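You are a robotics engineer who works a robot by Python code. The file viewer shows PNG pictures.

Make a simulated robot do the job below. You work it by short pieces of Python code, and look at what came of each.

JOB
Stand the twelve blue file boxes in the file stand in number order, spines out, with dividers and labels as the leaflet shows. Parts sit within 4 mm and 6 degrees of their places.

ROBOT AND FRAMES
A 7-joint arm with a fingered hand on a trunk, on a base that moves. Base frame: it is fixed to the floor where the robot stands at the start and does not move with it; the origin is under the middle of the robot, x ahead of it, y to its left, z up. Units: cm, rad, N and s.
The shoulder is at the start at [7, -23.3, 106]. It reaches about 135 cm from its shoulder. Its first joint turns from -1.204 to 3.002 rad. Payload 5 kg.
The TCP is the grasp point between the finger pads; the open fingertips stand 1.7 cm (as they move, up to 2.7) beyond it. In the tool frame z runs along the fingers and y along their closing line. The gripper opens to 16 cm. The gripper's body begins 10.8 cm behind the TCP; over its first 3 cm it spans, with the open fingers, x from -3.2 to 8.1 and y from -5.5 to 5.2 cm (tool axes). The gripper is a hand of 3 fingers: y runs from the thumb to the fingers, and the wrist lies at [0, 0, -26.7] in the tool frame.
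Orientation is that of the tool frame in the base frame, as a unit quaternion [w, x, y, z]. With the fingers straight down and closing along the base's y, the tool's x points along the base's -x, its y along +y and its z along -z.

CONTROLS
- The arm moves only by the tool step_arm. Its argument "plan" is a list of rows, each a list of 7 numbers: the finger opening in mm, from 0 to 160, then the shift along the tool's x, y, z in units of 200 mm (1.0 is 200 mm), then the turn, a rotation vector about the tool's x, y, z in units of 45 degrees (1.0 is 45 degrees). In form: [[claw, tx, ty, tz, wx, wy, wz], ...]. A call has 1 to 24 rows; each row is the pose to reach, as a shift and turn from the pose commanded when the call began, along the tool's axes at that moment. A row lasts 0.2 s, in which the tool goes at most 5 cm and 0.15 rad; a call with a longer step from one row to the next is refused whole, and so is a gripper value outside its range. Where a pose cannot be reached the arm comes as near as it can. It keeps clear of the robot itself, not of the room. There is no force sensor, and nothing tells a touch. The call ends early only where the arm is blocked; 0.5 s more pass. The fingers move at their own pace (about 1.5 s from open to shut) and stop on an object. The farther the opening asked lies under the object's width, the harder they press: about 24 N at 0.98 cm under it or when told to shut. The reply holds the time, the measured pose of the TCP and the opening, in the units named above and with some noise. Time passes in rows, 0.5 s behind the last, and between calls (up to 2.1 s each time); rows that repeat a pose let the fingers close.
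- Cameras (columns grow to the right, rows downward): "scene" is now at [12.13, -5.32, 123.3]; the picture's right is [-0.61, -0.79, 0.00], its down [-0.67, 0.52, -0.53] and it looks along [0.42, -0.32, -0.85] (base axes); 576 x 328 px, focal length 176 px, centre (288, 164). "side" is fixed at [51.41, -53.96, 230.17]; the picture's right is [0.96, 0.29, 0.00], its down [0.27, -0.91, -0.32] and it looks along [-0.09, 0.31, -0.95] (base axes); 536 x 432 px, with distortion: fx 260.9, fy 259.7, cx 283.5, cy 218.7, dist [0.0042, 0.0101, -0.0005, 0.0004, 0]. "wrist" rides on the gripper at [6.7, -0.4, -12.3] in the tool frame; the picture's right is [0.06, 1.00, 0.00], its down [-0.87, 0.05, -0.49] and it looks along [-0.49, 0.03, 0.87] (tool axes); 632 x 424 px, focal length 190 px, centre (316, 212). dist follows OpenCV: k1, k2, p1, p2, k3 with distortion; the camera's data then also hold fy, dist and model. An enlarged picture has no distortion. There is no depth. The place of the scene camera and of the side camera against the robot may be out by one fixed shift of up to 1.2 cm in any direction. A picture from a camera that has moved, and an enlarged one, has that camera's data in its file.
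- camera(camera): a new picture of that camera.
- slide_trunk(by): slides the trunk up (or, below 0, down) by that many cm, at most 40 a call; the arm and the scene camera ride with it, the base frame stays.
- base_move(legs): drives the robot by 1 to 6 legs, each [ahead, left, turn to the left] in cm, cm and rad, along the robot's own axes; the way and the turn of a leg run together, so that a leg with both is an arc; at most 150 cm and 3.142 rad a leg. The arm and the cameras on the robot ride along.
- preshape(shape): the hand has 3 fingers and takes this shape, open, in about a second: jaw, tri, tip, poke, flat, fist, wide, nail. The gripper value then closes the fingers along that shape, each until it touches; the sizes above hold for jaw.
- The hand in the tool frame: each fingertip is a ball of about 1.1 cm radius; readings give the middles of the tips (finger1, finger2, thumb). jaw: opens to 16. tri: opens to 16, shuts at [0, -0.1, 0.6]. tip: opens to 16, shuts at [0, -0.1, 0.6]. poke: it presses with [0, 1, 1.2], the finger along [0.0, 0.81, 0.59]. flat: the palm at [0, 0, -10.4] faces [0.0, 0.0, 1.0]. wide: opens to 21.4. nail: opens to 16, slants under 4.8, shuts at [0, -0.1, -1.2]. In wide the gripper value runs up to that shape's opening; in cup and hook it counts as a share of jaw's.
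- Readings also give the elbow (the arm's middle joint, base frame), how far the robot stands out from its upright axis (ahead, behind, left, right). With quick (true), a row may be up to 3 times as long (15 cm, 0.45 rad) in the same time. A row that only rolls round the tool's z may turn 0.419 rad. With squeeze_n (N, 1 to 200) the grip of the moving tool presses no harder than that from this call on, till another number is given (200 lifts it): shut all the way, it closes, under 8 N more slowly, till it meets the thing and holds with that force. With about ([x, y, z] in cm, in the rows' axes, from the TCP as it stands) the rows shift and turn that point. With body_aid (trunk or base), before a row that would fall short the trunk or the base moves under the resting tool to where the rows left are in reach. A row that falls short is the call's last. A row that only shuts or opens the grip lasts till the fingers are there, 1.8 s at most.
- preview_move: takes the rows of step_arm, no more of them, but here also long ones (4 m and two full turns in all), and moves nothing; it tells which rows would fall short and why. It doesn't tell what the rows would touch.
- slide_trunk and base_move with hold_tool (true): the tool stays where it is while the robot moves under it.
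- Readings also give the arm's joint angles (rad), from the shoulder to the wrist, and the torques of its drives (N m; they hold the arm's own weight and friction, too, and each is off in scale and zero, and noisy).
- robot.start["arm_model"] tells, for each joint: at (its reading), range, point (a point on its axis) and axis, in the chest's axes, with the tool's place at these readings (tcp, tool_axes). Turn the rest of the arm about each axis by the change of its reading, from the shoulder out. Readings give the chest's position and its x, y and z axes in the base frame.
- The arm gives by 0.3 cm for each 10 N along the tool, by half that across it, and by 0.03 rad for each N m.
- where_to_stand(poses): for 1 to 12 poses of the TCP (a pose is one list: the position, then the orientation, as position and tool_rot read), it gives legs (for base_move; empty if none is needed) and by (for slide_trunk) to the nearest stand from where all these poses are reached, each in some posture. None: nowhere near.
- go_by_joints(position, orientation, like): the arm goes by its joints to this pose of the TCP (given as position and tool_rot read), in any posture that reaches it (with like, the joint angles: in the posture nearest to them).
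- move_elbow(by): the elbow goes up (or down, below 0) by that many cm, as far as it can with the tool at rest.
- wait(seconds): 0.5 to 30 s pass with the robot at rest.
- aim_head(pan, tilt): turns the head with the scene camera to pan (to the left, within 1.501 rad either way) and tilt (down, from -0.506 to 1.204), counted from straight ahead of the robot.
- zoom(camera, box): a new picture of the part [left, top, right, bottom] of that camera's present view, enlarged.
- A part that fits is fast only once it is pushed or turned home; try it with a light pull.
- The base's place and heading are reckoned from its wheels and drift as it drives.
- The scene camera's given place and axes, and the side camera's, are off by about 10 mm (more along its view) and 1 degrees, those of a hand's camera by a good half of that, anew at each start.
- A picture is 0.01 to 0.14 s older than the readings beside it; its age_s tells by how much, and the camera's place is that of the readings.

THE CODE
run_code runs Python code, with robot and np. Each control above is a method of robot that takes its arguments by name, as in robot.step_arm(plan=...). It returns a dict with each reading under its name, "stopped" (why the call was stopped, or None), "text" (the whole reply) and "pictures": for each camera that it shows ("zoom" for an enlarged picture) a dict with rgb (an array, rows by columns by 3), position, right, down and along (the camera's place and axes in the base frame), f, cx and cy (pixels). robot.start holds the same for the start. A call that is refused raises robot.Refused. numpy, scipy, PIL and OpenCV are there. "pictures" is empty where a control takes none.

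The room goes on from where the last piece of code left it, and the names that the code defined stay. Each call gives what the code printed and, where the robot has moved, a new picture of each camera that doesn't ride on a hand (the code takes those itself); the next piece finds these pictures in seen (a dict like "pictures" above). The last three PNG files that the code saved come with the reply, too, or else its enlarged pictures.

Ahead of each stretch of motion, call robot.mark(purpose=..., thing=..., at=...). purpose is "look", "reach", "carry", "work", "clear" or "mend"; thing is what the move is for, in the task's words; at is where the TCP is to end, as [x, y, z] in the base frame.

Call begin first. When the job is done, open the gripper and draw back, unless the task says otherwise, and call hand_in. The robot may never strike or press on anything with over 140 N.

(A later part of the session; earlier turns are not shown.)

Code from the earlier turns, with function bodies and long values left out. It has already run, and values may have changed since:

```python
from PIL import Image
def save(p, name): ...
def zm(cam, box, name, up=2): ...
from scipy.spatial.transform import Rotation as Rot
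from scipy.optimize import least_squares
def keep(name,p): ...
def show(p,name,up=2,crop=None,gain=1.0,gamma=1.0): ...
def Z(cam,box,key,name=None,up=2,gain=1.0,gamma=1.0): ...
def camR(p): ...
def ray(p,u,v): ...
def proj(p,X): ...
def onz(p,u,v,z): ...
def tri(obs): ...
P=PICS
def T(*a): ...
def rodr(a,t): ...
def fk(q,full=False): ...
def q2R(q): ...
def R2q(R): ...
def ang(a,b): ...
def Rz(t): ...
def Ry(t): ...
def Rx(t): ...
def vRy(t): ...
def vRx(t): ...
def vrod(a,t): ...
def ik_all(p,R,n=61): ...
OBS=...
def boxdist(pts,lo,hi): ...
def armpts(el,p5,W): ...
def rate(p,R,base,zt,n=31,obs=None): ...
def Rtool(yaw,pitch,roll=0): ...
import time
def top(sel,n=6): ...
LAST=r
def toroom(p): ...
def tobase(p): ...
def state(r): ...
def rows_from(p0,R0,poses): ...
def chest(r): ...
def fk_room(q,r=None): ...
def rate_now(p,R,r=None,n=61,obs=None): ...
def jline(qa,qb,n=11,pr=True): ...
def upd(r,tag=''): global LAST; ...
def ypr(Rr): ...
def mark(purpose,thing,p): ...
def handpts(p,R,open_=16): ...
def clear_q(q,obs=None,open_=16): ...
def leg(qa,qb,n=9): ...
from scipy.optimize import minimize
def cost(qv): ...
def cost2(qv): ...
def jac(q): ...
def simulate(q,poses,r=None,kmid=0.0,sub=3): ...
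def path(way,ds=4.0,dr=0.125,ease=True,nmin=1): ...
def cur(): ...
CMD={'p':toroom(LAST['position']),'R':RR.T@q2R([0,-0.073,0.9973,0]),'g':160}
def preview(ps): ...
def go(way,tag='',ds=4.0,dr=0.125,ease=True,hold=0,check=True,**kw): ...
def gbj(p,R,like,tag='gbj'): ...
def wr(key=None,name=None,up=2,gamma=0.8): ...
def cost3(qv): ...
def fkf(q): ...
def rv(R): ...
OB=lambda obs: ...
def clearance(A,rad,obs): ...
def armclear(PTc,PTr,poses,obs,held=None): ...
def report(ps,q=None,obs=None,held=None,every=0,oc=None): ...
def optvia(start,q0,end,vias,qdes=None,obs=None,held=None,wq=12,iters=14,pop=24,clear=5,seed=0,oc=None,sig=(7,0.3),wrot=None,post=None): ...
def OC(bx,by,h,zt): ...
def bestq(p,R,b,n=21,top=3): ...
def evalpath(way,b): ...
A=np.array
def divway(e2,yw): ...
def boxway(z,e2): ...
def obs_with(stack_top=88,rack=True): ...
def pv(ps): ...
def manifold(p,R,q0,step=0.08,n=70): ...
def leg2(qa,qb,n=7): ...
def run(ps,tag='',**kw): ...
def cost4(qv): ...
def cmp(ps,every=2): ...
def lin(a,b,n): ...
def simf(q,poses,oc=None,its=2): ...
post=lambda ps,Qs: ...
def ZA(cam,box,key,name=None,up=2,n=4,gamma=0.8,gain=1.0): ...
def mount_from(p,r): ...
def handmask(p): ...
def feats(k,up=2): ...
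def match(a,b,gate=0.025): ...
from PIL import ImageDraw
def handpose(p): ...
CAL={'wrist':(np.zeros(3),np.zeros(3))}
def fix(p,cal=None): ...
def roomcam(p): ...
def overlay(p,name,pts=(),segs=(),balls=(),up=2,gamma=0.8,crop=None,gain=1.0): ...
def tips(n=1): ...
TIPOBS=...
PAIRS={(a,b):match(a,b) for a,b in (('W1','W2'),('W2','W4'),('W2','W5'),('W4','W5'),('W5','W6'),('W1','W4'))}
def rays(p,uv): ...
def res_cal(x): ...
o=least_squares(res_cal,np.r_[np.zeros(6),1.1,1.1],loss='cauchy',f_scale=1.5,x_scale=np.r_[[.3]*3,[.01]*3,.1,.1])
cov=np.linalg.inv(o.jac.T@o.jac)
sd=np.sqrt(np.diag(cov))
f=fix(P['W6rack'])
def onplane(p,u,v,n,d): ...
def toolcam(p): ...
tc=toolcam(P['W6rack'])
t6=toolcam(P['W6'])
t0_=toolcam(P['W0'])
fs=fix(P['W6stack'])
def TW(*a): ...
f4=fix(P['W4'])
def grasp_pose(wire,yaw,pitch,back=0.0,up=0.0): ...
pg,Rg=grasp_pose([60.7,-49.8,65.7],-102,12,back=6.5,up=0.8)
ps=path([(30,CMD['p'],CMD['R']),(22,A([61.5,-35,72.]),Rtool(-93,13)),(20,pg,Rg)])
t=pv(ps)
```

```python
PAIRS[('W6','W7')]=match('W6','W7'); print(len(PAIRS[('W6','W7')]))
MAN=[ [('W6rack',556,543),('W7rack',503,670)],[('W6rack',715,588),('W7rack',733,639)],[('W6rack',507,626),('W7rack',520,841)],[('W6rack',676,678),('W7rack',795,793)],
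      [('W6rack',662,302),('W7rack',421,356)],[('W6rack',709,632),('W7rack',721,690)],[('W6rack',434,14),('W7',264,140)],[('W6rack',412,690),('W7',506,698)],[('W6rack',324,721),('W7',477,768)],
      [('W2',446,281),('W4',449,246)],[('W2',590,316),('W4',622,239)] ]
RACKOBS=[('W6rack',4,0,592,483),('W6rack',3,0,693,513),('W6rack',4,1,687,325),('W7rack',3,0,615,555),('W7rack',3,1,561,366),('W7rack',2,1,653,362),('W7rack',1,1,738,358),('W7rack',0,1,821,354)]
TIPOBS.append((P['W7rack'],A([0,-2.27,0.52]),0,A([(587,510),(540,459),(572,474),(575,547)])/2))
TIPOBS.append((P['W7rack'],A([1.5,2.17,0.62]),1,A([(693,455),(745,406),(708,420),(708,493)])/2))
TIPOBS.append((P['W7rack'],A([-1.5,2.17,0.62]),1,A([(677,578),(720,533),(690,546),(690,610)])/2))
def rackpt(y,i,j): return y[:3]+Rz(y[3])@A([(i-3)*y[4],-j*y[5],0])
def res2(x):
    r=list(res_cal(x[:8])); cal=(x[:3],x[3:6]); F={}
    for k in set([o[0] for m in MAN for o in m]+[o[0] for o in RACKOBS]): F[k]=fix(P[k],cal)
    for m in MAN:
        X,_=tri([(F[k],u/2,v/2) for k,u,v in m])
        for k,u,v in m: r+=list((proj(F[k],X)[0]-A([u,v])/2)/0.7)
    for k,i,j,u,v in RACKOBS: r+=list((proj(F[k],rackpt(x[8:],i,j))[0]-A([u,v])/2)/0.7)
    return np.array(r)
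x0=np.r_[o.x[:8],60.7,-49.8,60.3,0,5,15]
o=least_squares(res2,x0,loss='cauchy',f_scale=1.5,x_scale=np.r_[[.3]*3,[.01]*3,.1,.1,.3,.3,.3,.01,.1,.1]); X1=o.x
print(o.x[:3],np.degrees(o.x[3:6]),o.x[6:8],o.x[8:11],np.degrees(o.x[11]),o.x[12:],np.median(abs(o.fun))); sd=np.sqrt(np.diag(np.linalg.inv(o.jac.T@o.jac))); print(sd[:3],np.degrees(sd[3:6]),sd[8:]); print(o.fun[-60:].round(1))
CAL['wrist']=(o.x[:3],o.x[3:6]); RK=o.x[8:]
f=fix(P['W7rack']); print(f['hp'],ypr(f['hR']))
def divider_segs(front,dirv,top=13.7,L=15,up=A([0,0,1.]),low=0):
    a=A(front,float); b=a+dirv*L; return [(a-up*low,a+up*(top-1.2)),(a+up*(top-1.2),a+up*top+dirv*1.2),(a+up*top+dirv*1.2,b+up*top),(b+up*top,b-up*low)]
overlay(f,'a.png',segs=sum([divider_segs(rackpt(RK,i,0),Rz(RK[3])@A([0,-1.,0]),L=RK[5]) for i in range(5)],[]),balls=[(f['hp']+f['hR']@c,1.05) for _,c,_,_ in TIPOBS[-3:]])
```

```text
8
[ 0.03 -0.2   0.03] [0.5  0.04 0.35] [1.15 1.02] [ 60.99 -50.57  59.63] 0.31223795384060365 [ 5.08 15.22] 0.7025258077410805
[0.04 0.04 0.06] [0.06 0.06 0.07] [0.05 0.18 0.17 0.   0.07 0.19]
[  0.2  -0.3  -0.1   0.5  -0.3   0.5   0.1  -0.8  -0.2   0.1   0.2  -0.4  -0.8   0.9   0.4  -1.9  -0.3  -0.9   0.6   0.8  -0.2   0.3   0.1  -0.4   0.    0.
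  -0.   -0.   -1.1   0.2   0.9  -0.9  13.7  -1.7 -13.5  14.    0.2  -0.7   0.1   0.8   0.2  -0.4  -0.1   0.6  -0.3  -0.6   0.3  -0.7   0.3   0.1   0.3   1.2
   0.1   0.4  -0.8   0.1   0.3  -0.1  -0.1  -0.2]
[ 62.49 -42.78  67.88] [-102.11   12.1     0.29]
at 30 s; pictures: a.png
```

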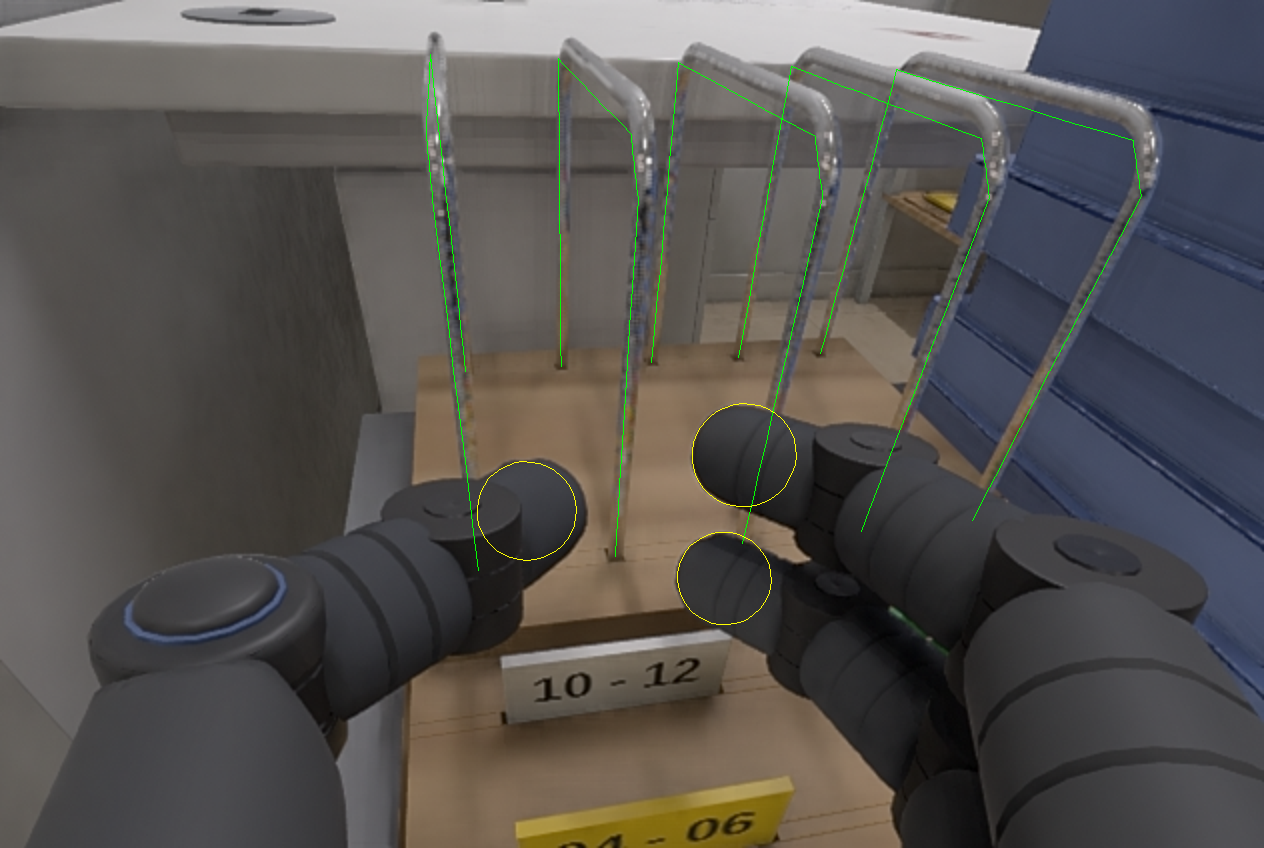

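```python
def zoomat(X,key,name,half=30,cam='wrist',up=2,n=3,gamma=0.8,gain=1.0,ref=None):
    p=ref or (fix(wr()) if cam=='wrist' else roomcam(robot.camera(camera=cam)['pictures'][cam])); u,v=proj(p,X)[0]; H_,W_=p['rgb'].shape[:2]
    hx=half*W_/H_; u=np.clip(u,hx,W_-hx); v=np.clip(v,half,H_-half)
    return ZA(cam,[u-hx,v-half,u+hx,v+half],key,name,up,n,gamma,gain)
zoomat(rackpt(RK,3,0)+A([0,-5,0]),'W7hole','a.png',half=38)
MAN.pop(8)
def res3(x): return np.r_[res2(x),(x[12]-5)/0.02,(x[13]-15)/0.06]
o=least_squares(res3,X1,loss='cauchy',f_scale=1.5,x_scale=np.r_[[.3]*3,[.01]*3,.1,.1,.3,.3,.3,.01,.1,.1]); X1=o.x
print(o.x[:3],np.degrees(o.x[3:6]),o.x[6:8],o.x[8:11],np.degrees(o.x[11]),o.x[12:],o.cost); CAL['wrist']=(o.x[:3],o.x[3:6]); RK=o.x[8:]
f=fix(P['W7rack'])
for u,v in [(615,555),(631,380),(644,190),(640,105),(571,45),(563,200)]: print(onplane(f,u/2,v/2,[0,1,0],RK[1]) if u>600 else onplane(f,u/2,v/2,[0,1,0],RK[1]-15))
for u,v in [(990,480),(1147,180),(1146,125),(1120,104),(925,61),(900,75)]: print('d1',onplane(f,u/2,v/2,[1,0,0],RK[0]-15))
pg,Rg=grasp_pose(rackpt(RK,3,0)+A([0,0,5.6]),-102,12)
ps=path([(CMD['g'],CMD['p'],CMD['R']),(18,pg,Rg)],ds=2); print(pv(ps)); report(ps,every=1)
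```

```text
[ 0.02 -0.18  0.06] [0.52 0.04 0.36] [1.16 1.02] [ 61.   -50.42  59.81] 0.308406462303752 [ 5.   15.01] 124.94105906879037
[ 61.04 -50.42  59.87]
[ 60.88 -50.42  67.09]
[ 60.88 -50.42  72.36]
[ 61.11 -50.42  74.17]
[ 60.62 -65.42  73.82]
[ 60.97 -65.42  68.09]
d1 [ 46.   -50.58  61.8 ]
d1 [ 46.   -50.52  72.59]
d1 [ 46.   -51.45  73.79]
d1 [ 46.   -52.69  74.11]
d1 [ 46.   -63.58  73.9 ]
d1 [ 46.   -65.22  73.2 ]
every row is in reach
rows 5 q_end [1.06 0.66 1.13 0.35 1.18 0.53 1.45] minmarg [1.91 0.93 1.43 0.32 0.22 1.48 1.55] err 0.003 body 17.3 arm 7.3 mid hand -2.0 rack [3, 1]
    [ 62. -44.  68.] [-102.   12.    0.] [1.02 0.53 1.02 0.57 1.25 0.4  1.4 ] [30.  8. 82.]
    [ 62. -46.  67.] [-102.   12.    0.] [1.02 0.57 1.05 0.52 1.23 0.42 1.42] [30.  6. 83.]
    [ 61. -48.  66.] [-102.   12.    0.] [1.03 0.61 1.08 0.45 1.21 0.45 1.43] [30.  4. 84.]
    [ 61. -49.  66.] [-102.   12.    0.] [1.05 0.64 1.11 0.39 1.19 0.5  1.45] [30.  2. 85.]
    [ 61. -50.  66.] [-102.   12.    0.] [1.06 0.66 1.13 0.35 1.18 0.53 1.45] [30.  1. 86.]
at 30 s; pictures: scene, side, a.png
```

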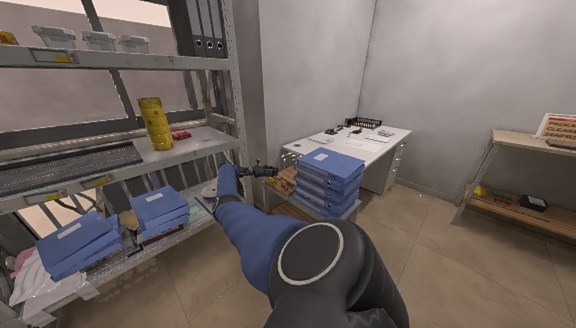

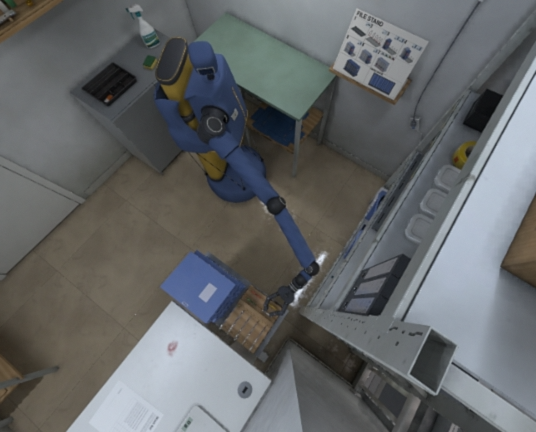

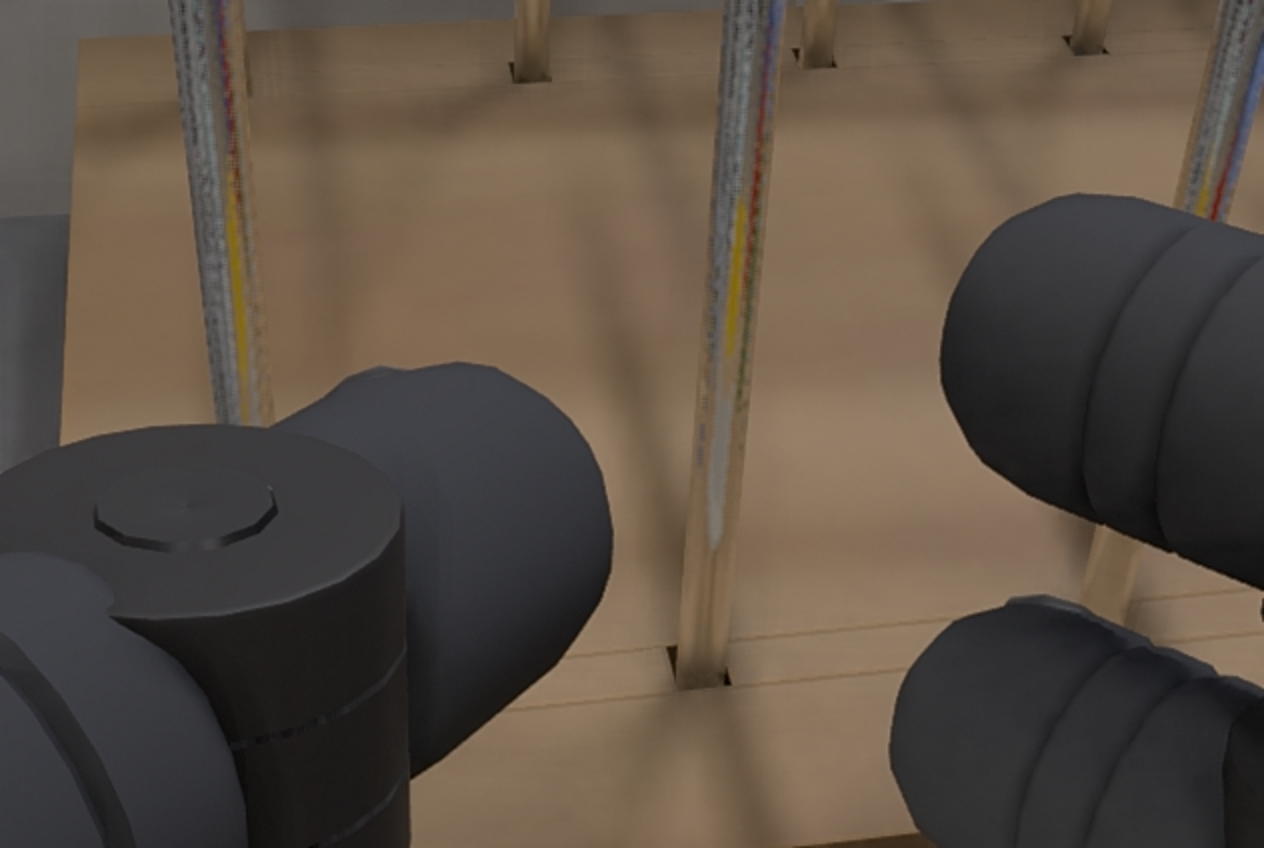

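```python
def sync():
    """take the hand's true pose (from the wrist picture's data) as the present command"""
    f=fix(wr()); CMD.update(p=f['hp'],R=f['hR']); return f
def pose(): f=fix(wr()); return f['hp'],f['hR']
print(CMD['p']); sync(); print(CMD['p'])
pg,Rg=grasp_pose(rackpt(RK,3,0)+A([-0.06,0,5.6]),-102,12)
mark('reach','divider',pg)
go([(20,pg+A([0.35,1.7,0.4]),Rg),(18,pg,Rg)],'at1',ds=2.2)
p,R=pose(); print(pg,p-pg,ypr(R),LAST['fingertips'])
ZA('wrist',[240,130,420,300],'W8','a.png',2); wr('W8full')
f=fix(P['W8']); overlay(f,'a.png',segs=divider_segs(rackpt(RK,3,0),Rz(RK[3])@A([0,-1.,0]),top=14.2),pts=[f['hp']+f['hR']@A([x,0,0.55]) for x in (-1.5,0,1.5)])
```

```text
[ 62.13 -43.05  67.97]
[ 62.49 -42.78  67.88]
at1 t 31.8 stop None room [ 61.13 -50.01  65.36] ypr [-101.74   11.95   -0.2 ] open 2.07 q [1.03 0.64 1.09 0.41 1.19 0.47 1.44] el [30.  2. 85.] zc 105.74
   model [1.06 0.66 1.13 0.36 1.18 0.52 1.45]
[ 61.06 -49.89  65.53] [ 0.08 -0.13 -0.18] [-101.94   11.84   -0.24] [[1.48, 2.0, 0.62], [-1.48, 1.97, 0.66], [-0.01, -2.22, 0.42]]
at 32 s; pictures: scene, side, a.png
```

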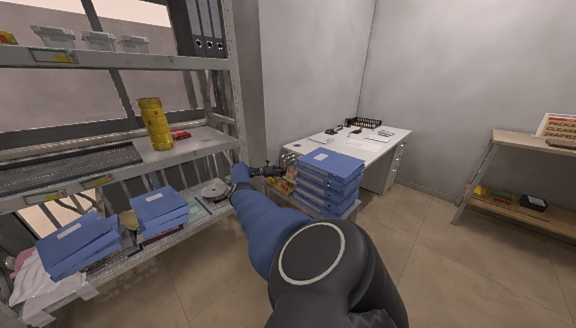

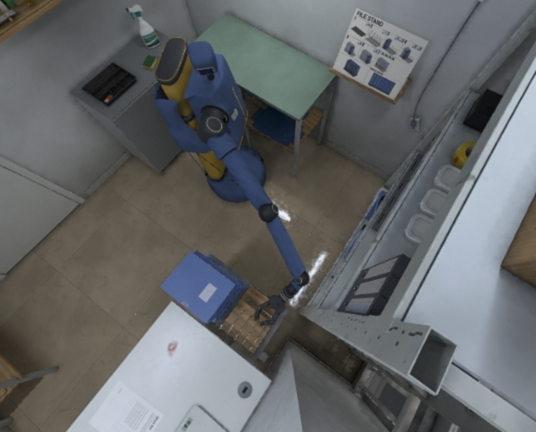

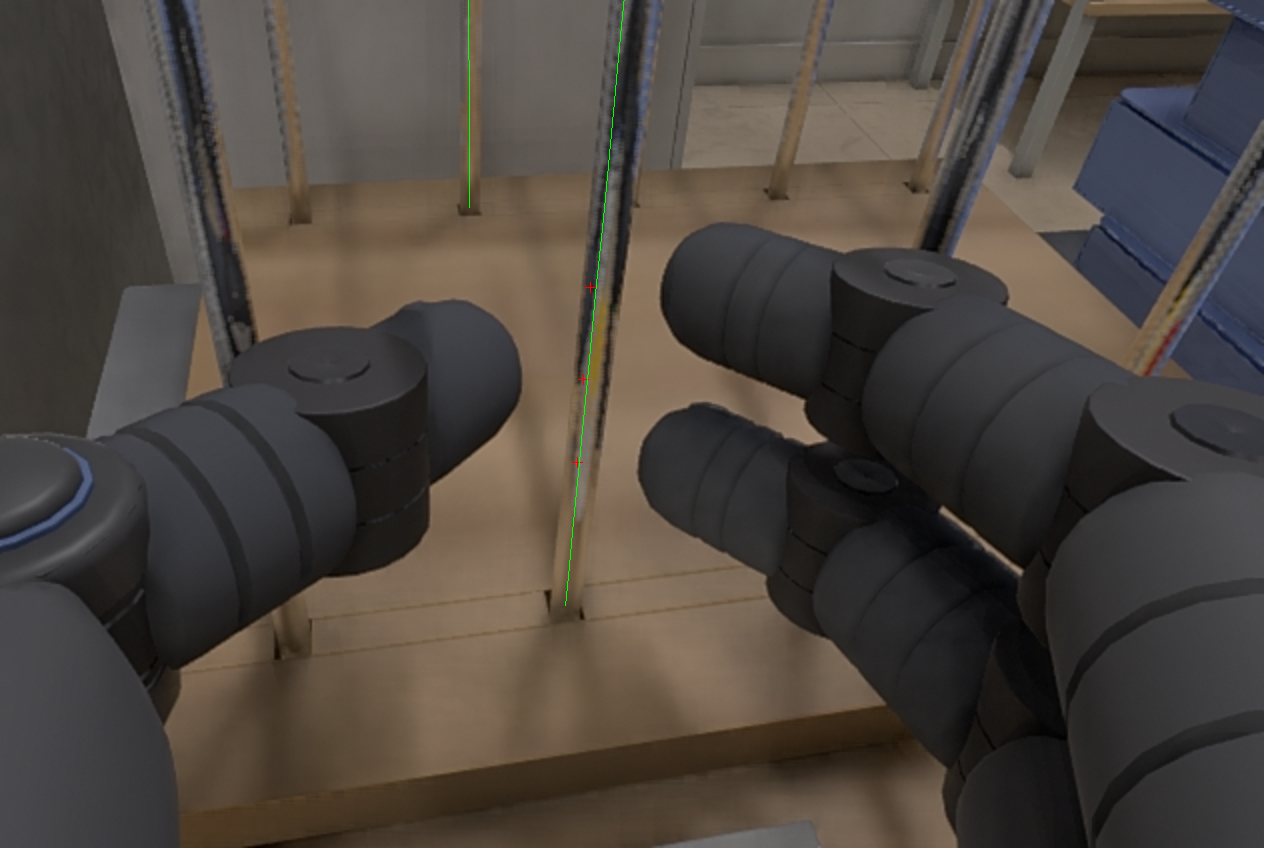

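```python
def grip(g,tag='grip',n=1,**kw):
    return run([(g,CMD['p'],CMD['R'])]*n,tag,**kw)
grip(0,'close1')
print(LAST['fingertips']); p,R=pose(); print(p,ypr(R))
ZA('wrist',[210,40,450,290],'W9','a.png',2)
f=fix(P['W9']); overlay(f,'a.png',segs=divider_segs(rackpt(RK,3,0),Rz(RK[3])@A([0,-1.,0]),top=14.2))
```

```text
close1 t 33.7 stop None room [ 60.74 -50.21  65.43] ypr [-101.86   12.05   -0.24] open 0.36 q [1.01 0.62 1.07 0.46 1.19 0.42 1.43] el [30.  3. 84.] zc 105.62
   model [1.05 0.66 1.12 0.36 1.19 0.51 1.45]
[[1.52, 1.01, 0.47], [-1.47, 1.06, 0.51], [0.05, -1.06, 0.42]]
[ 60.82 -50.05  65.37] [-101.76   12.14   -0.09]
at 34 s; pictures: scene, side, a.png
```

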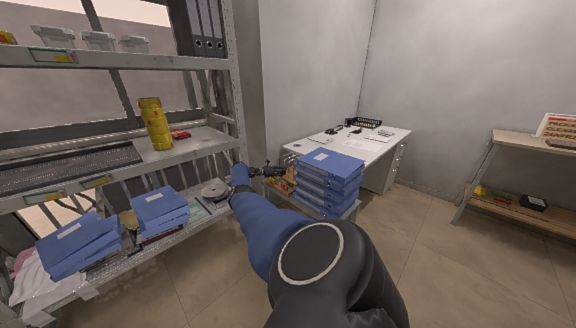

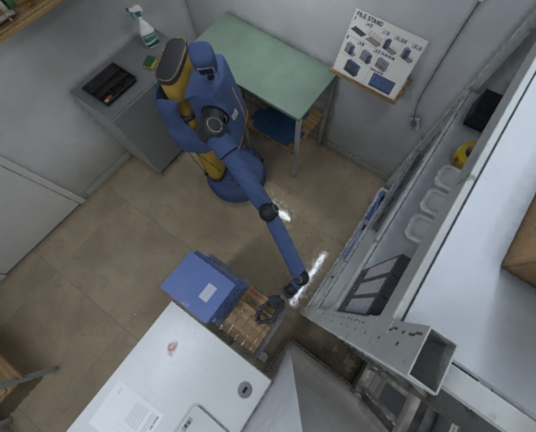

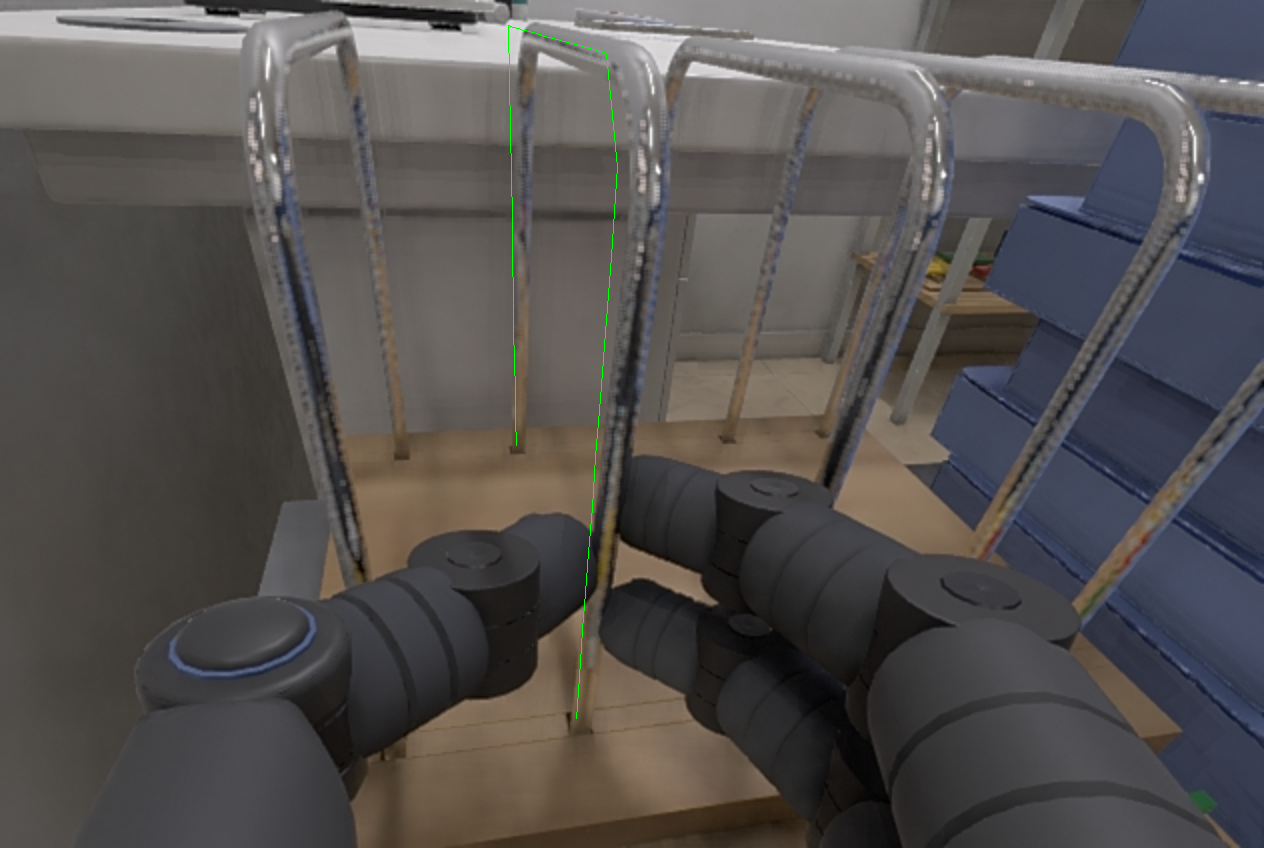

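```python
CMD['p']=CMD['p']-A([0.36,0.27,-0.09]); CMD['R']=Rtool(-101.89,11.9,-0.29)
mark('carry','divider',[91.7,51.9,96])
Rg=Rtool(-102,12,0); b=A([60.98,-50.1,65.55])
run([(0,b+A([0,0,dz]),Rg) for dz in (0.3,1.0,2.0,3.2,4.5,5.5)],'lift1')
p,R=pose(); print(p,ypr(R),LAST['fingertips'])
ZA('wrist',[210,40,450,290],'W10','a.png',2)
ZA('wrist',[265,140,385,280],'W10b','b.png',2)
```

```text
lift1 t 36.1 stop None room [ 60.96 -50.21  70.96] ypr [-101.97   11.94   -0.23] open 0.32 q [1.01 0.59 1.01 0.61 1.2  0.33 1.32] el [30.  5. 84.] zc 105.63
   model [1.02 0.6  1.01 0.57 1.21 0.35 1.35]
[ 60.94 -50.02  70.92] [-101.98   12.07   -0.27] [[1.52, 1.01, 0.47], [-1.54, 1.06, 0.64], [0.05, -1.06, 0.42]]
at 36 s; pictures: scene, side, a.png, b.png
```

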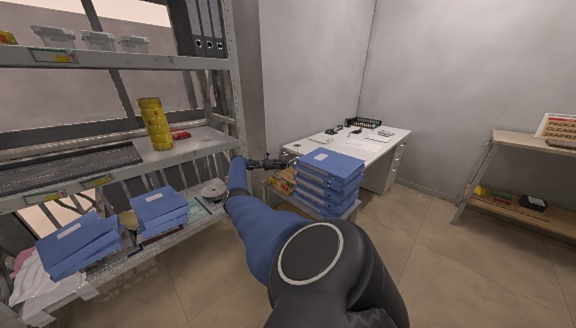

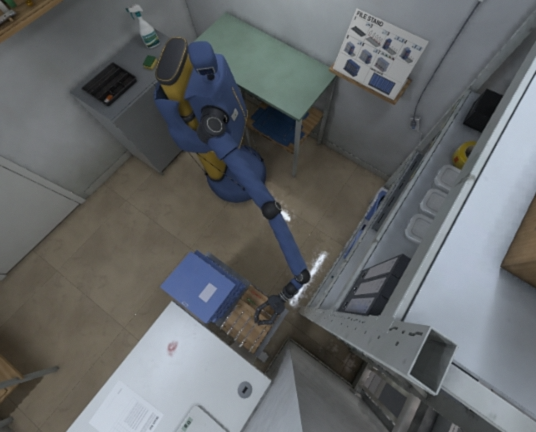

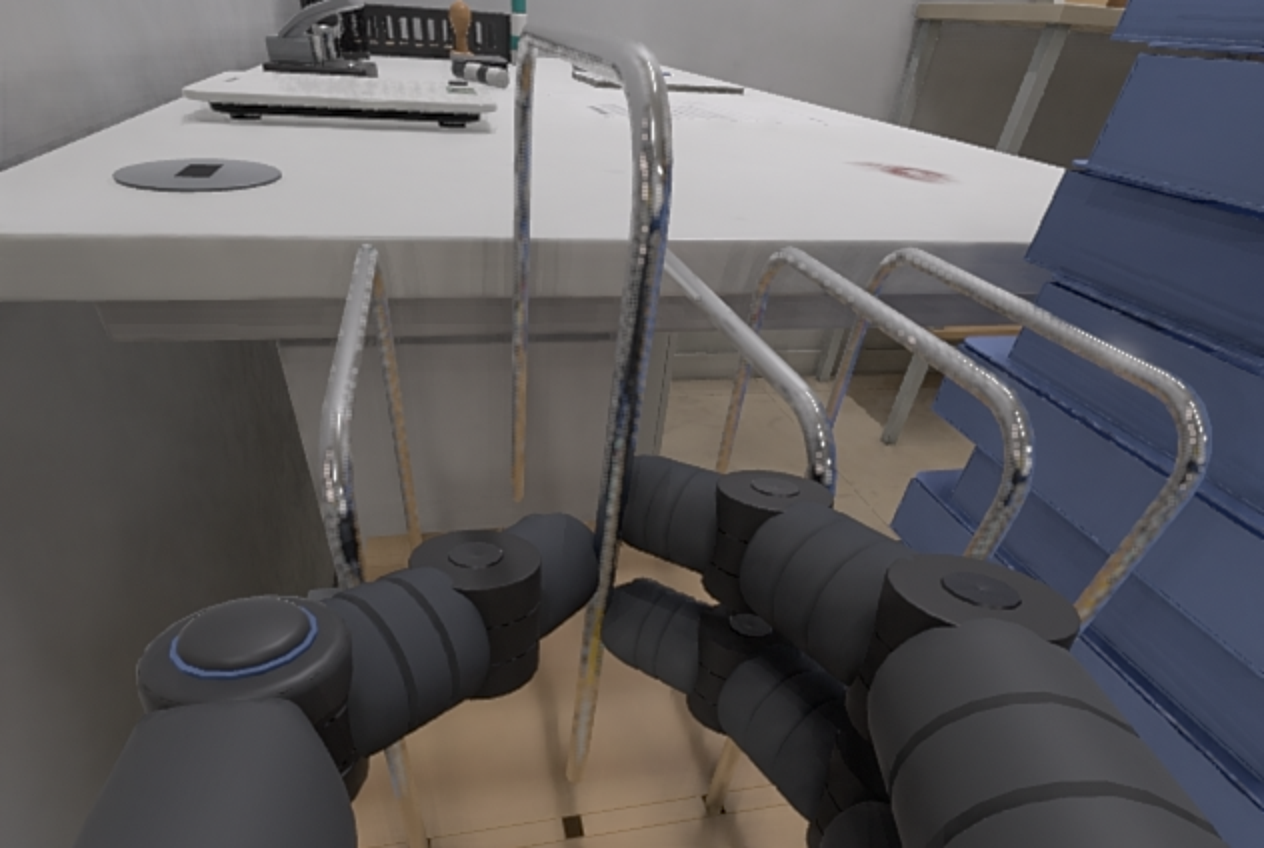

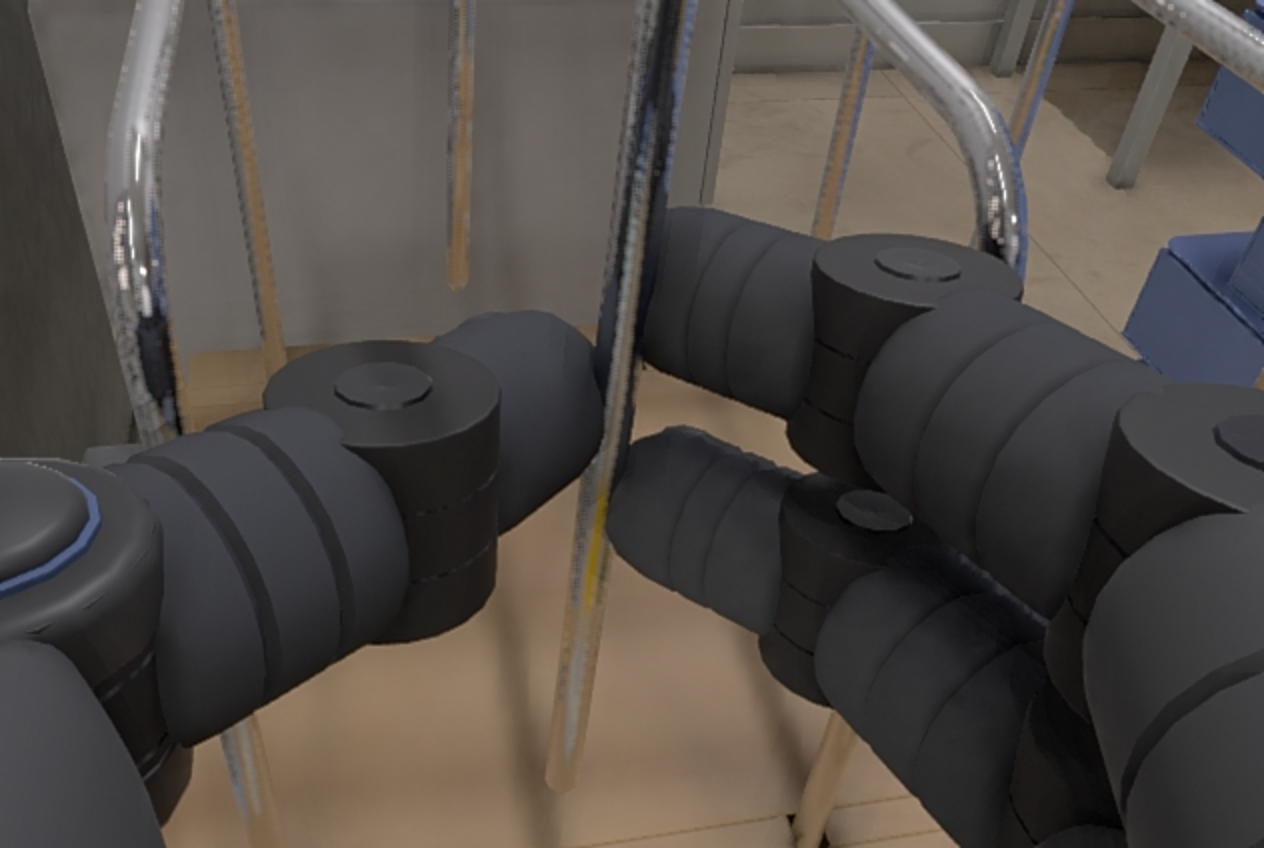

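```python
from scipy.ndimage import map_coordinates, gaussian_filter
def divpts(H=15.5,rf=1.8,rb=0.9,L=15.0,step=0.35):
    """centre line in the divider's frame: origin at the front tip's ball centre, x to the back leg, z up"""
    pts=[];tan=[];part=[]
    for z in np.arange(0.1,H-rf,step): pts.append([0,0,z]);tan.append([0,0,1]);part.append(0)
    for a in np.linspace(0.15,1.42,6): pts.append([rf-rf*np.cos(a),0,H-rf+rf*np.sin(a)]);tan.append([np.sin(a),0,np.cos(a)]);part.append(1)
    for x in np.arange(rf,L-rb,step*1.5): pts.append([x,0,H]);tan.append([1,0,0]);part.append(2)
    for z in np.arange(0.1,H-rb,step): pts.append([L,0,z]);tan.append([0,0,1]);part.append(3)
    return A(pts,float),A(tan,float),A(part)
def grads(p,s=0.8):
    k=('g',s)
    if k not in p:
        a=np.log(np.asarray(p['rgb'],np.float32)+12)
        p[k]=(np.stack([gaussian_filter(a[...,c],s,order=(0,1)) for c in range(3)]),np.stack([gaussian_filter(a[...,c],s,order=(1,0)) for c in range(3)]))
    return p[k]
def edge_at(p,uv,n,s=0.8):
    gx,gy=grads(p,s); c=[uv[...,1]-0.5,uv[...,0]-0.5]
    return np.sqrt(sum((map_coordinates(gx[k],c,order=1,mode='constant')*n[...,0]+map_coordinates(gy[k],c,order=1,mode='constant')*n[...,1])**2 for k in range(3)))
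def wire_edges(cam,X,Tn,r=0.3):
    v=X-cam['position']; side=np.cross(Tn,v); side/=np.linalg.norm(side,axis=1)[:,None]
    a=proj(cam,X+r*side); b=proj(cam,X-r*side); t=proj(cam,X+0.1*Tn)-proj(cam,X); t/=np.linalg.norm(t,axis=1)[:,None]
    return a,b,np.c_[-t[:,1],t[:,0]]
def tip_edges(cam,C,up,r=0.3):
    v=C-cam['position']; v/=np.linalg.norm(v); d=-(up-v*(up@v)); d/=np.linalg.norm(d); s=np.cross(d,v); an=np.radians([-60,-40,-20,0,20,40,60])[:,None]
    e=proj(cam,C+r*(d*np.cos(an)+s*np.sin(an))); n=e-proj(cam,C); return e,n/np.linalg.norm(n,axis=1)[:,None]
DIV={'H':15.5,'L':15.0}
def div_score(cams,t,R,s=0.8,H=None,zmin=0,tipw=4):
    pts,tan,part=divpts(H or DIV['H'],L=DIV['L']); ok=(pts[:,2]>=zmin)&(part!=1); X=t+pts[ok]@R.T; Tn=tan[ok]@R.T; sc=0
    for cam,p in cams:
        a,b,n=wire_edges(cam,X,Tn); sc+=np.sqrt(edge_at(p,a,n,s)+0.003).sum()+np.sqrt(edge_at(p,b,n,s)+0.003).sum()
        if zmin==0:
            for x in (0,DIV['L']):
                e,n=tip_edges(cam,t+R@A([x,0,0]),R[:,2]); sc+=tipw*np.sqrt(edge_at(p,e,n,s)+0.003).sum()/2
    return sc
def draw_div(cam,p,t,R,name,up=2,H=None,extra=(),gamma=0.8,gain=1.0):
    show(p,name,up,gamma=gamma,gain=gain); im=Image.open(name).convert('RGB'); d=ImageDraw.Draw(im)
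    pts,tan,part=divpts(H or DIV['H'],L=DIV['L']); a,b,n=wire_edges(cam,t+pts@R.T,tan@R.T)
    E=[a,b]+[tip_edges(cam,t+R@A([x,0,0]),R[:,2])[0] for x in (0,DIV['L'])]
    for u,v in np.vstack(E)*up: d.point([(u,v),(u,v+1)],fill=(0,255,0))
    for poly in extra: d.line([tuple(x) for x in proj(cam,np.vstack([poly,poly[:1]]))*up],fill=(255,0,0))
    im.save(name)
def fit_div_pts(cam_obs,t0,R0,H=None,freeH=False,prior=None):
    """cam_obs: (cam,kind,u,v): kind f/b = tip ball centre, 0/2/3 = a point on the front leg / top bar / back leg"""
    def res(x):
        t=t0+x[:3]; R=R0@Rot.from_rotvec(x[3:6]).as_matrix(); Hh=(H or DIV['H'])+(x[6] if freeH else 0); r=[]
        for cam,k,u,v in cam_obs:
            o,d=ray(cam,u,v)
            if k in('f','b'):
                X=t+R@A([0 if k=='f' else DIV['L'],0,0]); w=X-o; r+=list((w-d*(w@d))/0.02)
            else:
                a,b={0:([0,0,0],[0,0,1]),2:([0,0,Hh],[1,0,0]),3:([DIV['L'],0,0],[0,0,1])}[k]; n=np.cross(d,R@A(b,float)); r.append((t+R@A(a,float)-o)@n/np.linalg.norm(n)/0.02)
        if prior: r+=list(prior(t,R))
        return np.r_[r,x[:3]/3,x[3:6]/0.3,x[6]/1]
    o=least_squares(res,np.zeros(7)); x=o.x
    return t0+x[:3],R0@Rot.from_rotvec(x[3:6]).as_matrix(),(H or DIV['H'])+x[6],o
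c10,c10b=fix(P['W10']),fix(P['W10b'])
Rd0=Rz(np.radians(-90)+RK[3]); t0=rackpt(RK,3,0)+A([0,0,4.0])
obs=[(c10b,'f',559.5/2,778/2),(c10b,'b',458/2,279/2),(c10,0,651/2,200/2),(c10,0,629/2,380/2),(c10b,0,578/2,640/2),(c10,3,523/2,120/2),(c10,3,520/2,300/2),(c10,2,600/2,50/2),(c10,2,560/2,42/2)]
def in_pinch(hp,hR,z=0.85,s=0.1):
    def f(t,R):
        a=hR.T@(t-hp); d=hR.T@R[:,2]; X=a-d*a[0]/d[0]; return [(X[2]-z)/s]
    return f
t,R,H,o=fit_div_pts(obs,t0,Rd0,freeH=True,prior=in_pinch(c10['hp'],c10['hR'],0.7,0.3)); print(t,Rot.from_matrix(R).as_euler('ZYX',degrees=True),H,o.fun.round(1))
a=c10['hR'].T@(t-c10['hp']); d=c10['hR'].T@R[:,2]; print('wire at x=0',a-d*a[0]/d[0])
draw_div(c10,P['W10'],t,R,'a.png',H=H)
```

```text
[ 61.06 -50.14  62.95] [-89.65   0.14   1.49] 16.559225821924716 [-1.   0.1  0.1  1.5 -0.1 -0.  -0.1 -1.5  0.6  0.7  0.8 -0.9  0.8 -1.8  0.   0.1 -0.3  0.1  0.   0.   1.1]
wire at x=0 [0.   0.06 0.16]
at 36 s; pictures: a.png
```

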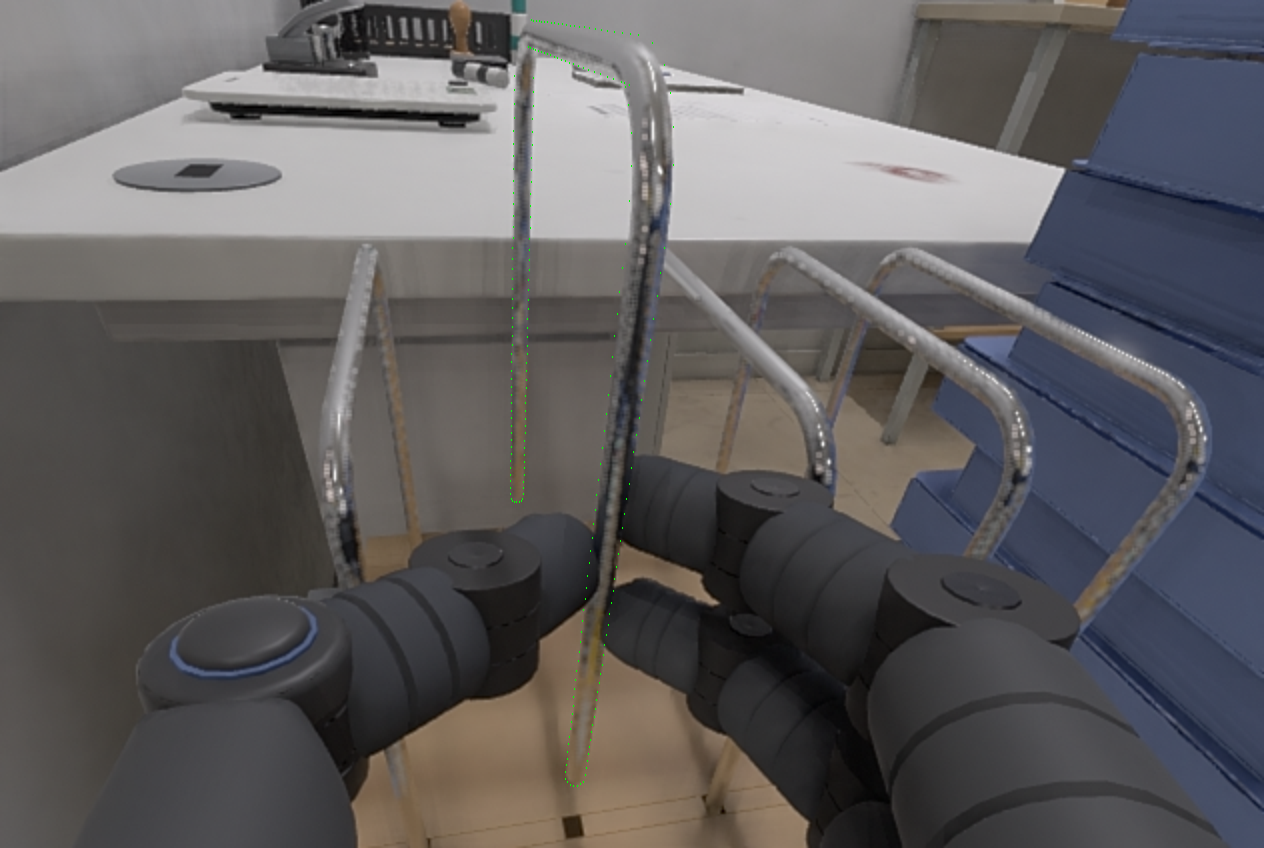

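```python
def refine_div(cams,t0,R0,H0=None,freeH=False,prior=None,zmin=0):
    c=A([7.5,0,8.]); sc=A([.1,.1,.1,.01,.01,.01,.1])
    def unpack(y):
        x=y*sc; R=R0@Rot.from_rotvec(x[3:6]).as_matrix(); return t0+R0@c+R0@x[:3]-R@c,R,(H0 or DIV['H'])+(x[6] if freeH else 0)
    y=np.zeros(7)
    for s in (1.4,0.8):
        def f(y):
            t,R,H=unpack(y); return -div_score(cams,t,R,s,H,zmin)+(0.15*np.sum(np.square(prior(t,R))) if prior else 0)+0.002*y@y
        y=minimize(f,y,method='BFGS',options=dict(eps=1e-2,maxiter=40)).x
    return unpack(y)+(-f(y),)
def eul(R): return Rot.from_matrix(R).as_euler('ZYX',degrees=True)
def pinch(t,R,hp,hR):
    a=hR.T@(t-hp); d=hR.T@R[:,2]; return a-d*a[0]/d[0]
cams=[(c10,P['W10']),(c10b,P['W10b'])]; t1=time.time()
for zp,s in ((0.36,0.03),(0.36,1),(0.1,0.03),(0.6,0.03)):
    pr=in_pinch(c10['hp'],c10['hR'],zp,s)
    t_,R_,H_,o=fit_div_pts(obs,t0,Rd0,freeH=True,prior=pr)
    t_,R_,H_,scv=refine_div(cams,t_,R_,H_,True,pr); print(t_,eul(R_),round(H_,2),round(scv,2),pinch(t_,R_,c10['hp'],c10['hR']),time.time()-t1)
c9=fix(P['W9'])
t9,R9,H9,scv=refine_div([(c9,P['W9'])],t-A([0,0,5.55]),R,16.6,False,in_pinch(c9['hp'],c9['hR'],0.36,1),zmin=3.2); print(t9,eul(R9),pinch(t9,R9,c9['hp'],c9['hR']),t9+R9@A([0,0,2.4]),t9+R9@A([15,0,2.4]),rackpt(RK,3,0),rackpt(RK,3,1))
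```

```text
[ 60.95 -50.46  62.54] [-89.43  -0.67   1.36] 16.78 150.07 [0.   0.11 0.39] 7.409314155578613
[ 61.03 -50.12  63.13] [-89.53   0.83   1.73] 16.4 143.58 [0.   0.09 0.25] 15.645101308822632
[ 61.01 -50.25  62.86] [-89.59  -0.72   1.29] 16.46 144.65 [0.   0.09 0.15] 23.47133159637451
[ 60.87 -50.79  62.01] [-89.3   -1.6    1.06] 17.32 152.0 [0.   0.12 0.57] 30.714919567108154
[ 60.97 -50.11  57.35] [-89.67   0.1    1.58] [0.   0.05 0.09] [ 60.91 -50.11  59.75] [ 60.99 -65.11  59.72] [ 61.   -50.42  59.81] [ 61.09 -65.43  59.81]
at 36 s; pictures: none, as the robot has not moved
```

```python
_camR=camR
def camR(p):
    k=p.get('_Rk')
    if k is None or k[0] is not p['right']:
        p['_Rk']=(p['right'],_camR(p))
    return p['_Rk'][1]
def search(p,uv,n,S,pair=None,s=0.8,along=2):
    """offset along n of the strongest edge (or edge pair at +-pair) near uv"""
    off=np.arange(-S,S+0.01,0.25); t=np.c_[n[:,1],-n[:,0]]; gx,gy=grads(p,s)
    def g(o):
        acc=0
        for k in range(3):
            v=0
            for a in np.linspace(-along,along,3):
                q=uv[:,None]+a*t[:,None]+o[...,None]*n[:,None]; c=[q[...,1]-0.5,q[...,0]-0.5]
                v=v+map_coordinates(gx[k],c,order=1)*n[:,:1]+map_coordinates(gy[k],c,order=1)*n[:,1:]
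            acc=acc+(v/3)**2
        return np.sqrt(acc)
    O=np.tile(off,(len(uv),1))
    G=g(O) if pair is None else np.sqrt(g(O+pair[:,None])*g(O-pair[:,None]))
    i=np.argmax(G*np.exp(-0.5*(off/(1.2*S))**2),1); ok=(i>0)&(i<len(off)-1); i=np.clip(i,1,len(off)-2); r=np.arange(len(uv))
    a,b,c=G[r,i-1],G[r,i],G[r,i+1]; d=np.clip(0.5*(a-c)/np.minimum(a-2*b+c,-1e-9),-1,1)
    H_,W_=p['rgb'].shape[:2]; ok&=(uv[:,0]>4)&(uv[:,0]<W_-4)&(uv[:,1]>4)&(uv[:,1]<H_-4)
    return off[i]+0.25*d,b*ok
def edgefit(model,x0,scale,prior=None,S=(5,3,2),thr=0.012,sig=0.5,s=0.8):
    """model(x) -> list of (picture, uv, normal, pair half width or None, weight)"""
    x=np.array(x0,float)
    for Sk in S:
        tg=[]
        for p,uv,n,pair,w in model(x):
            o,g=search(p,uv,n,Sk,pair,s); tg.append((uv+o[:,None]*n,n,w*(g>thr)*np.minimum(1,g/(3*thr))))
        def res(y):
            r=[((m[1]-t)*n).sum(1)*w/sig for m,(t,n,w) in zip(model(y),tg)]
            r=np.concatenate(r); r=np.sign(r)*np.sqrt(2*np.log1p(r*r/2))
            return np.r_[r,prior(y)] if prior else r
        o=least_squares(res,x,x_scale=scale,diff_step=None,max_nfev=25); x=o.x
    o.targets=tg; o.sd=np.sqrt(np.diag(np.linalg.pinv(o.jac.T@o.jac))); return x,o
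TIPB=[([0,-1.06,0.45],1.25),([1.5,1.03,0.5],1.15),([-1.5,1.05,0.6],1.15),([0,-2.4,-2.2],1.5),([0,-1.7,-0.9],1.3),([1.5,2.0,-0.5],1.2),([1.5,3.0,-1.5],1.4),([-1.5,2.0,-0.5],1.2),([-1.5,3.0,-1.5],1.4),([1.5,4,-3.4],1.4),([0,-3.8,-3.8],1.4)]
def unhidden(cam,X,balls=TIPB):
    d=X-cam['position']; D=np.linalg.norm(d,axis=1); d=d/D[:,None]; ok=np.ones(len(X),bool)
    for c,r in balls:
        v=cam['hp']+cam['hR']@A(c,float)-cam['position']; ok&=~((np.linalg.norm(np.cross(d,v),axis=1)<r+0.12)&(D>np.linalg.norm(v)-1.5))
    return ok
def div_terms(cam,p,t,R,H,L,sel,tipsel,rw=0.29):
    pts,tan,part=divpts(16.6,L=15.0); pts=pts[sel].copy(); part=part[sel]; pts[part==2,2]=H; pts[part==3,0]=L
    a,b,n=wire_edges(cam,t+pts@R.T,tan[sel]@R.T,rw); out=[(p,(a+b)/2,n,np.linalg.norm(a-b,axis=1)/2,0.6)]
    for k in tipsel:
        e,n=tip_edges(cam,t+R@A([k*L,0,0]),R[:,2],rw); out.append((p,e,n,None,1.0))
    return out
def div_sel(cam,t,R,zmin=0):
    pts,tan,part=divpts(16.6,L=15.0); X=t+pts@R.T
    return (part!=1)&(pts[:,2]>=zmin)&unhidden(cam,X),[k for k in (0,1) if zmin==0 and unhidden(cam,(t+R@A([15.*k,0,-0.2]))[None])[0]]
def PR(x,R0): return R0@Rot.from_rotvec(x).as_matrix()
tA=rackpt(RK,3,0)-A([0,0,2.5]); RA=Rd0@Rx(np.radians(0.6)); tB=A([60.99,-50.4,57.3]); RB=Rd0@Rx(np.radians(1.5)); tC,RC=t.copy(),R.copy()
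SET=[('W6rack',0),('W7rack',0),('W7hole',0),('W8',0),('W9',1),('W10',2),('W10b',2)]
CM={k:fix(P[k]) for k,_ in SET}; T0=[(tA,RA),(tB,RB),(tC,RC)]
SEL={k:div_sel(CM[k],*T0[j],zmin=3.0 if j<2 else 0) for k,j in SET}
def poses3(x): return [(T0[j][0]+x[6*j:6*j+3],PR(x[6*j+3:6*j+6],T0[j][1])) for j in range(3)]
def model(x):
    Ps=poses3(x); return sum([div_terms(CM[k],P[k],*Ps[j],x[18],x[19],*SEL[k]) for k,j in SET],[])
def prior(x):
    (ta,Ra_),(tb,Rb),(tc_,Rc_)=poses3(x); pb=pinch(tb,Rb,CM['W9']['hp'],CM['W9']['hR']); pc=pinch(tc_,Rc_,CM['W10']['hp'],CM['W10']['hR'])
    sb=(CM['W9']['hp']-tb)@Rb[:,2]; sc_=(CM['W10']['hp']-tc_)@Rc_[:,2]
    return np.r_[(ta-tb)/0.04,Ra_[2,0]/0.001,Rb[2,0]/0.002,(pb-pc)[2]/0.03,(sb-sc_)/0.03,(x[19]-15)/0.1,x[:18]/1]
x,o=edgefit(model,np.r_[np.zeros(18),16.6,15],np.r_[np.tile([.1,.1,.1,.01,.01,.01],3),.1,.1],prior,S=(6,3,2,2))
for (t_,R_),k in zip(poses3(x),('W8','W9','W10')): print(t_,eul(R_),pinch(t_,R_,CM[k]['hp'],CM[k]['hR']))
print(x[18:],o.sd,o.cost,o.fun[-26:-18])
tC,RC=poses3(x)[2]; DIV.update(H=x[18],L=x[19]); draw_div(CM['W10b'],P['W10b'],tC,RC,'a.png')
```

```text
[ 61.07 -50.33  57.51] [-89.83  -0.01   0.79] [0.   0.11 0.34]
[ 60.99 -50.29  57.4 ] [-89.71  -0.08   1.84] [0.   0.03 0.25]
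[ 61.01 -50.22  62.91] [-89.53   0.11   1.51] [0.   0.09 0.24]
[16.47 15.01] [0.02 0.04 0.06 0.   0.   0.   0.02 0.04 0.06 0.   0.   0.   0.01 0.04 0.07 0.   0.   0.   0.06 0.05] 76.0320027250904 [ 2.   -0.92  2.84  0.2   0.68  0.16 -1.19  0.09]
at 36 s; pictures: a.png
```

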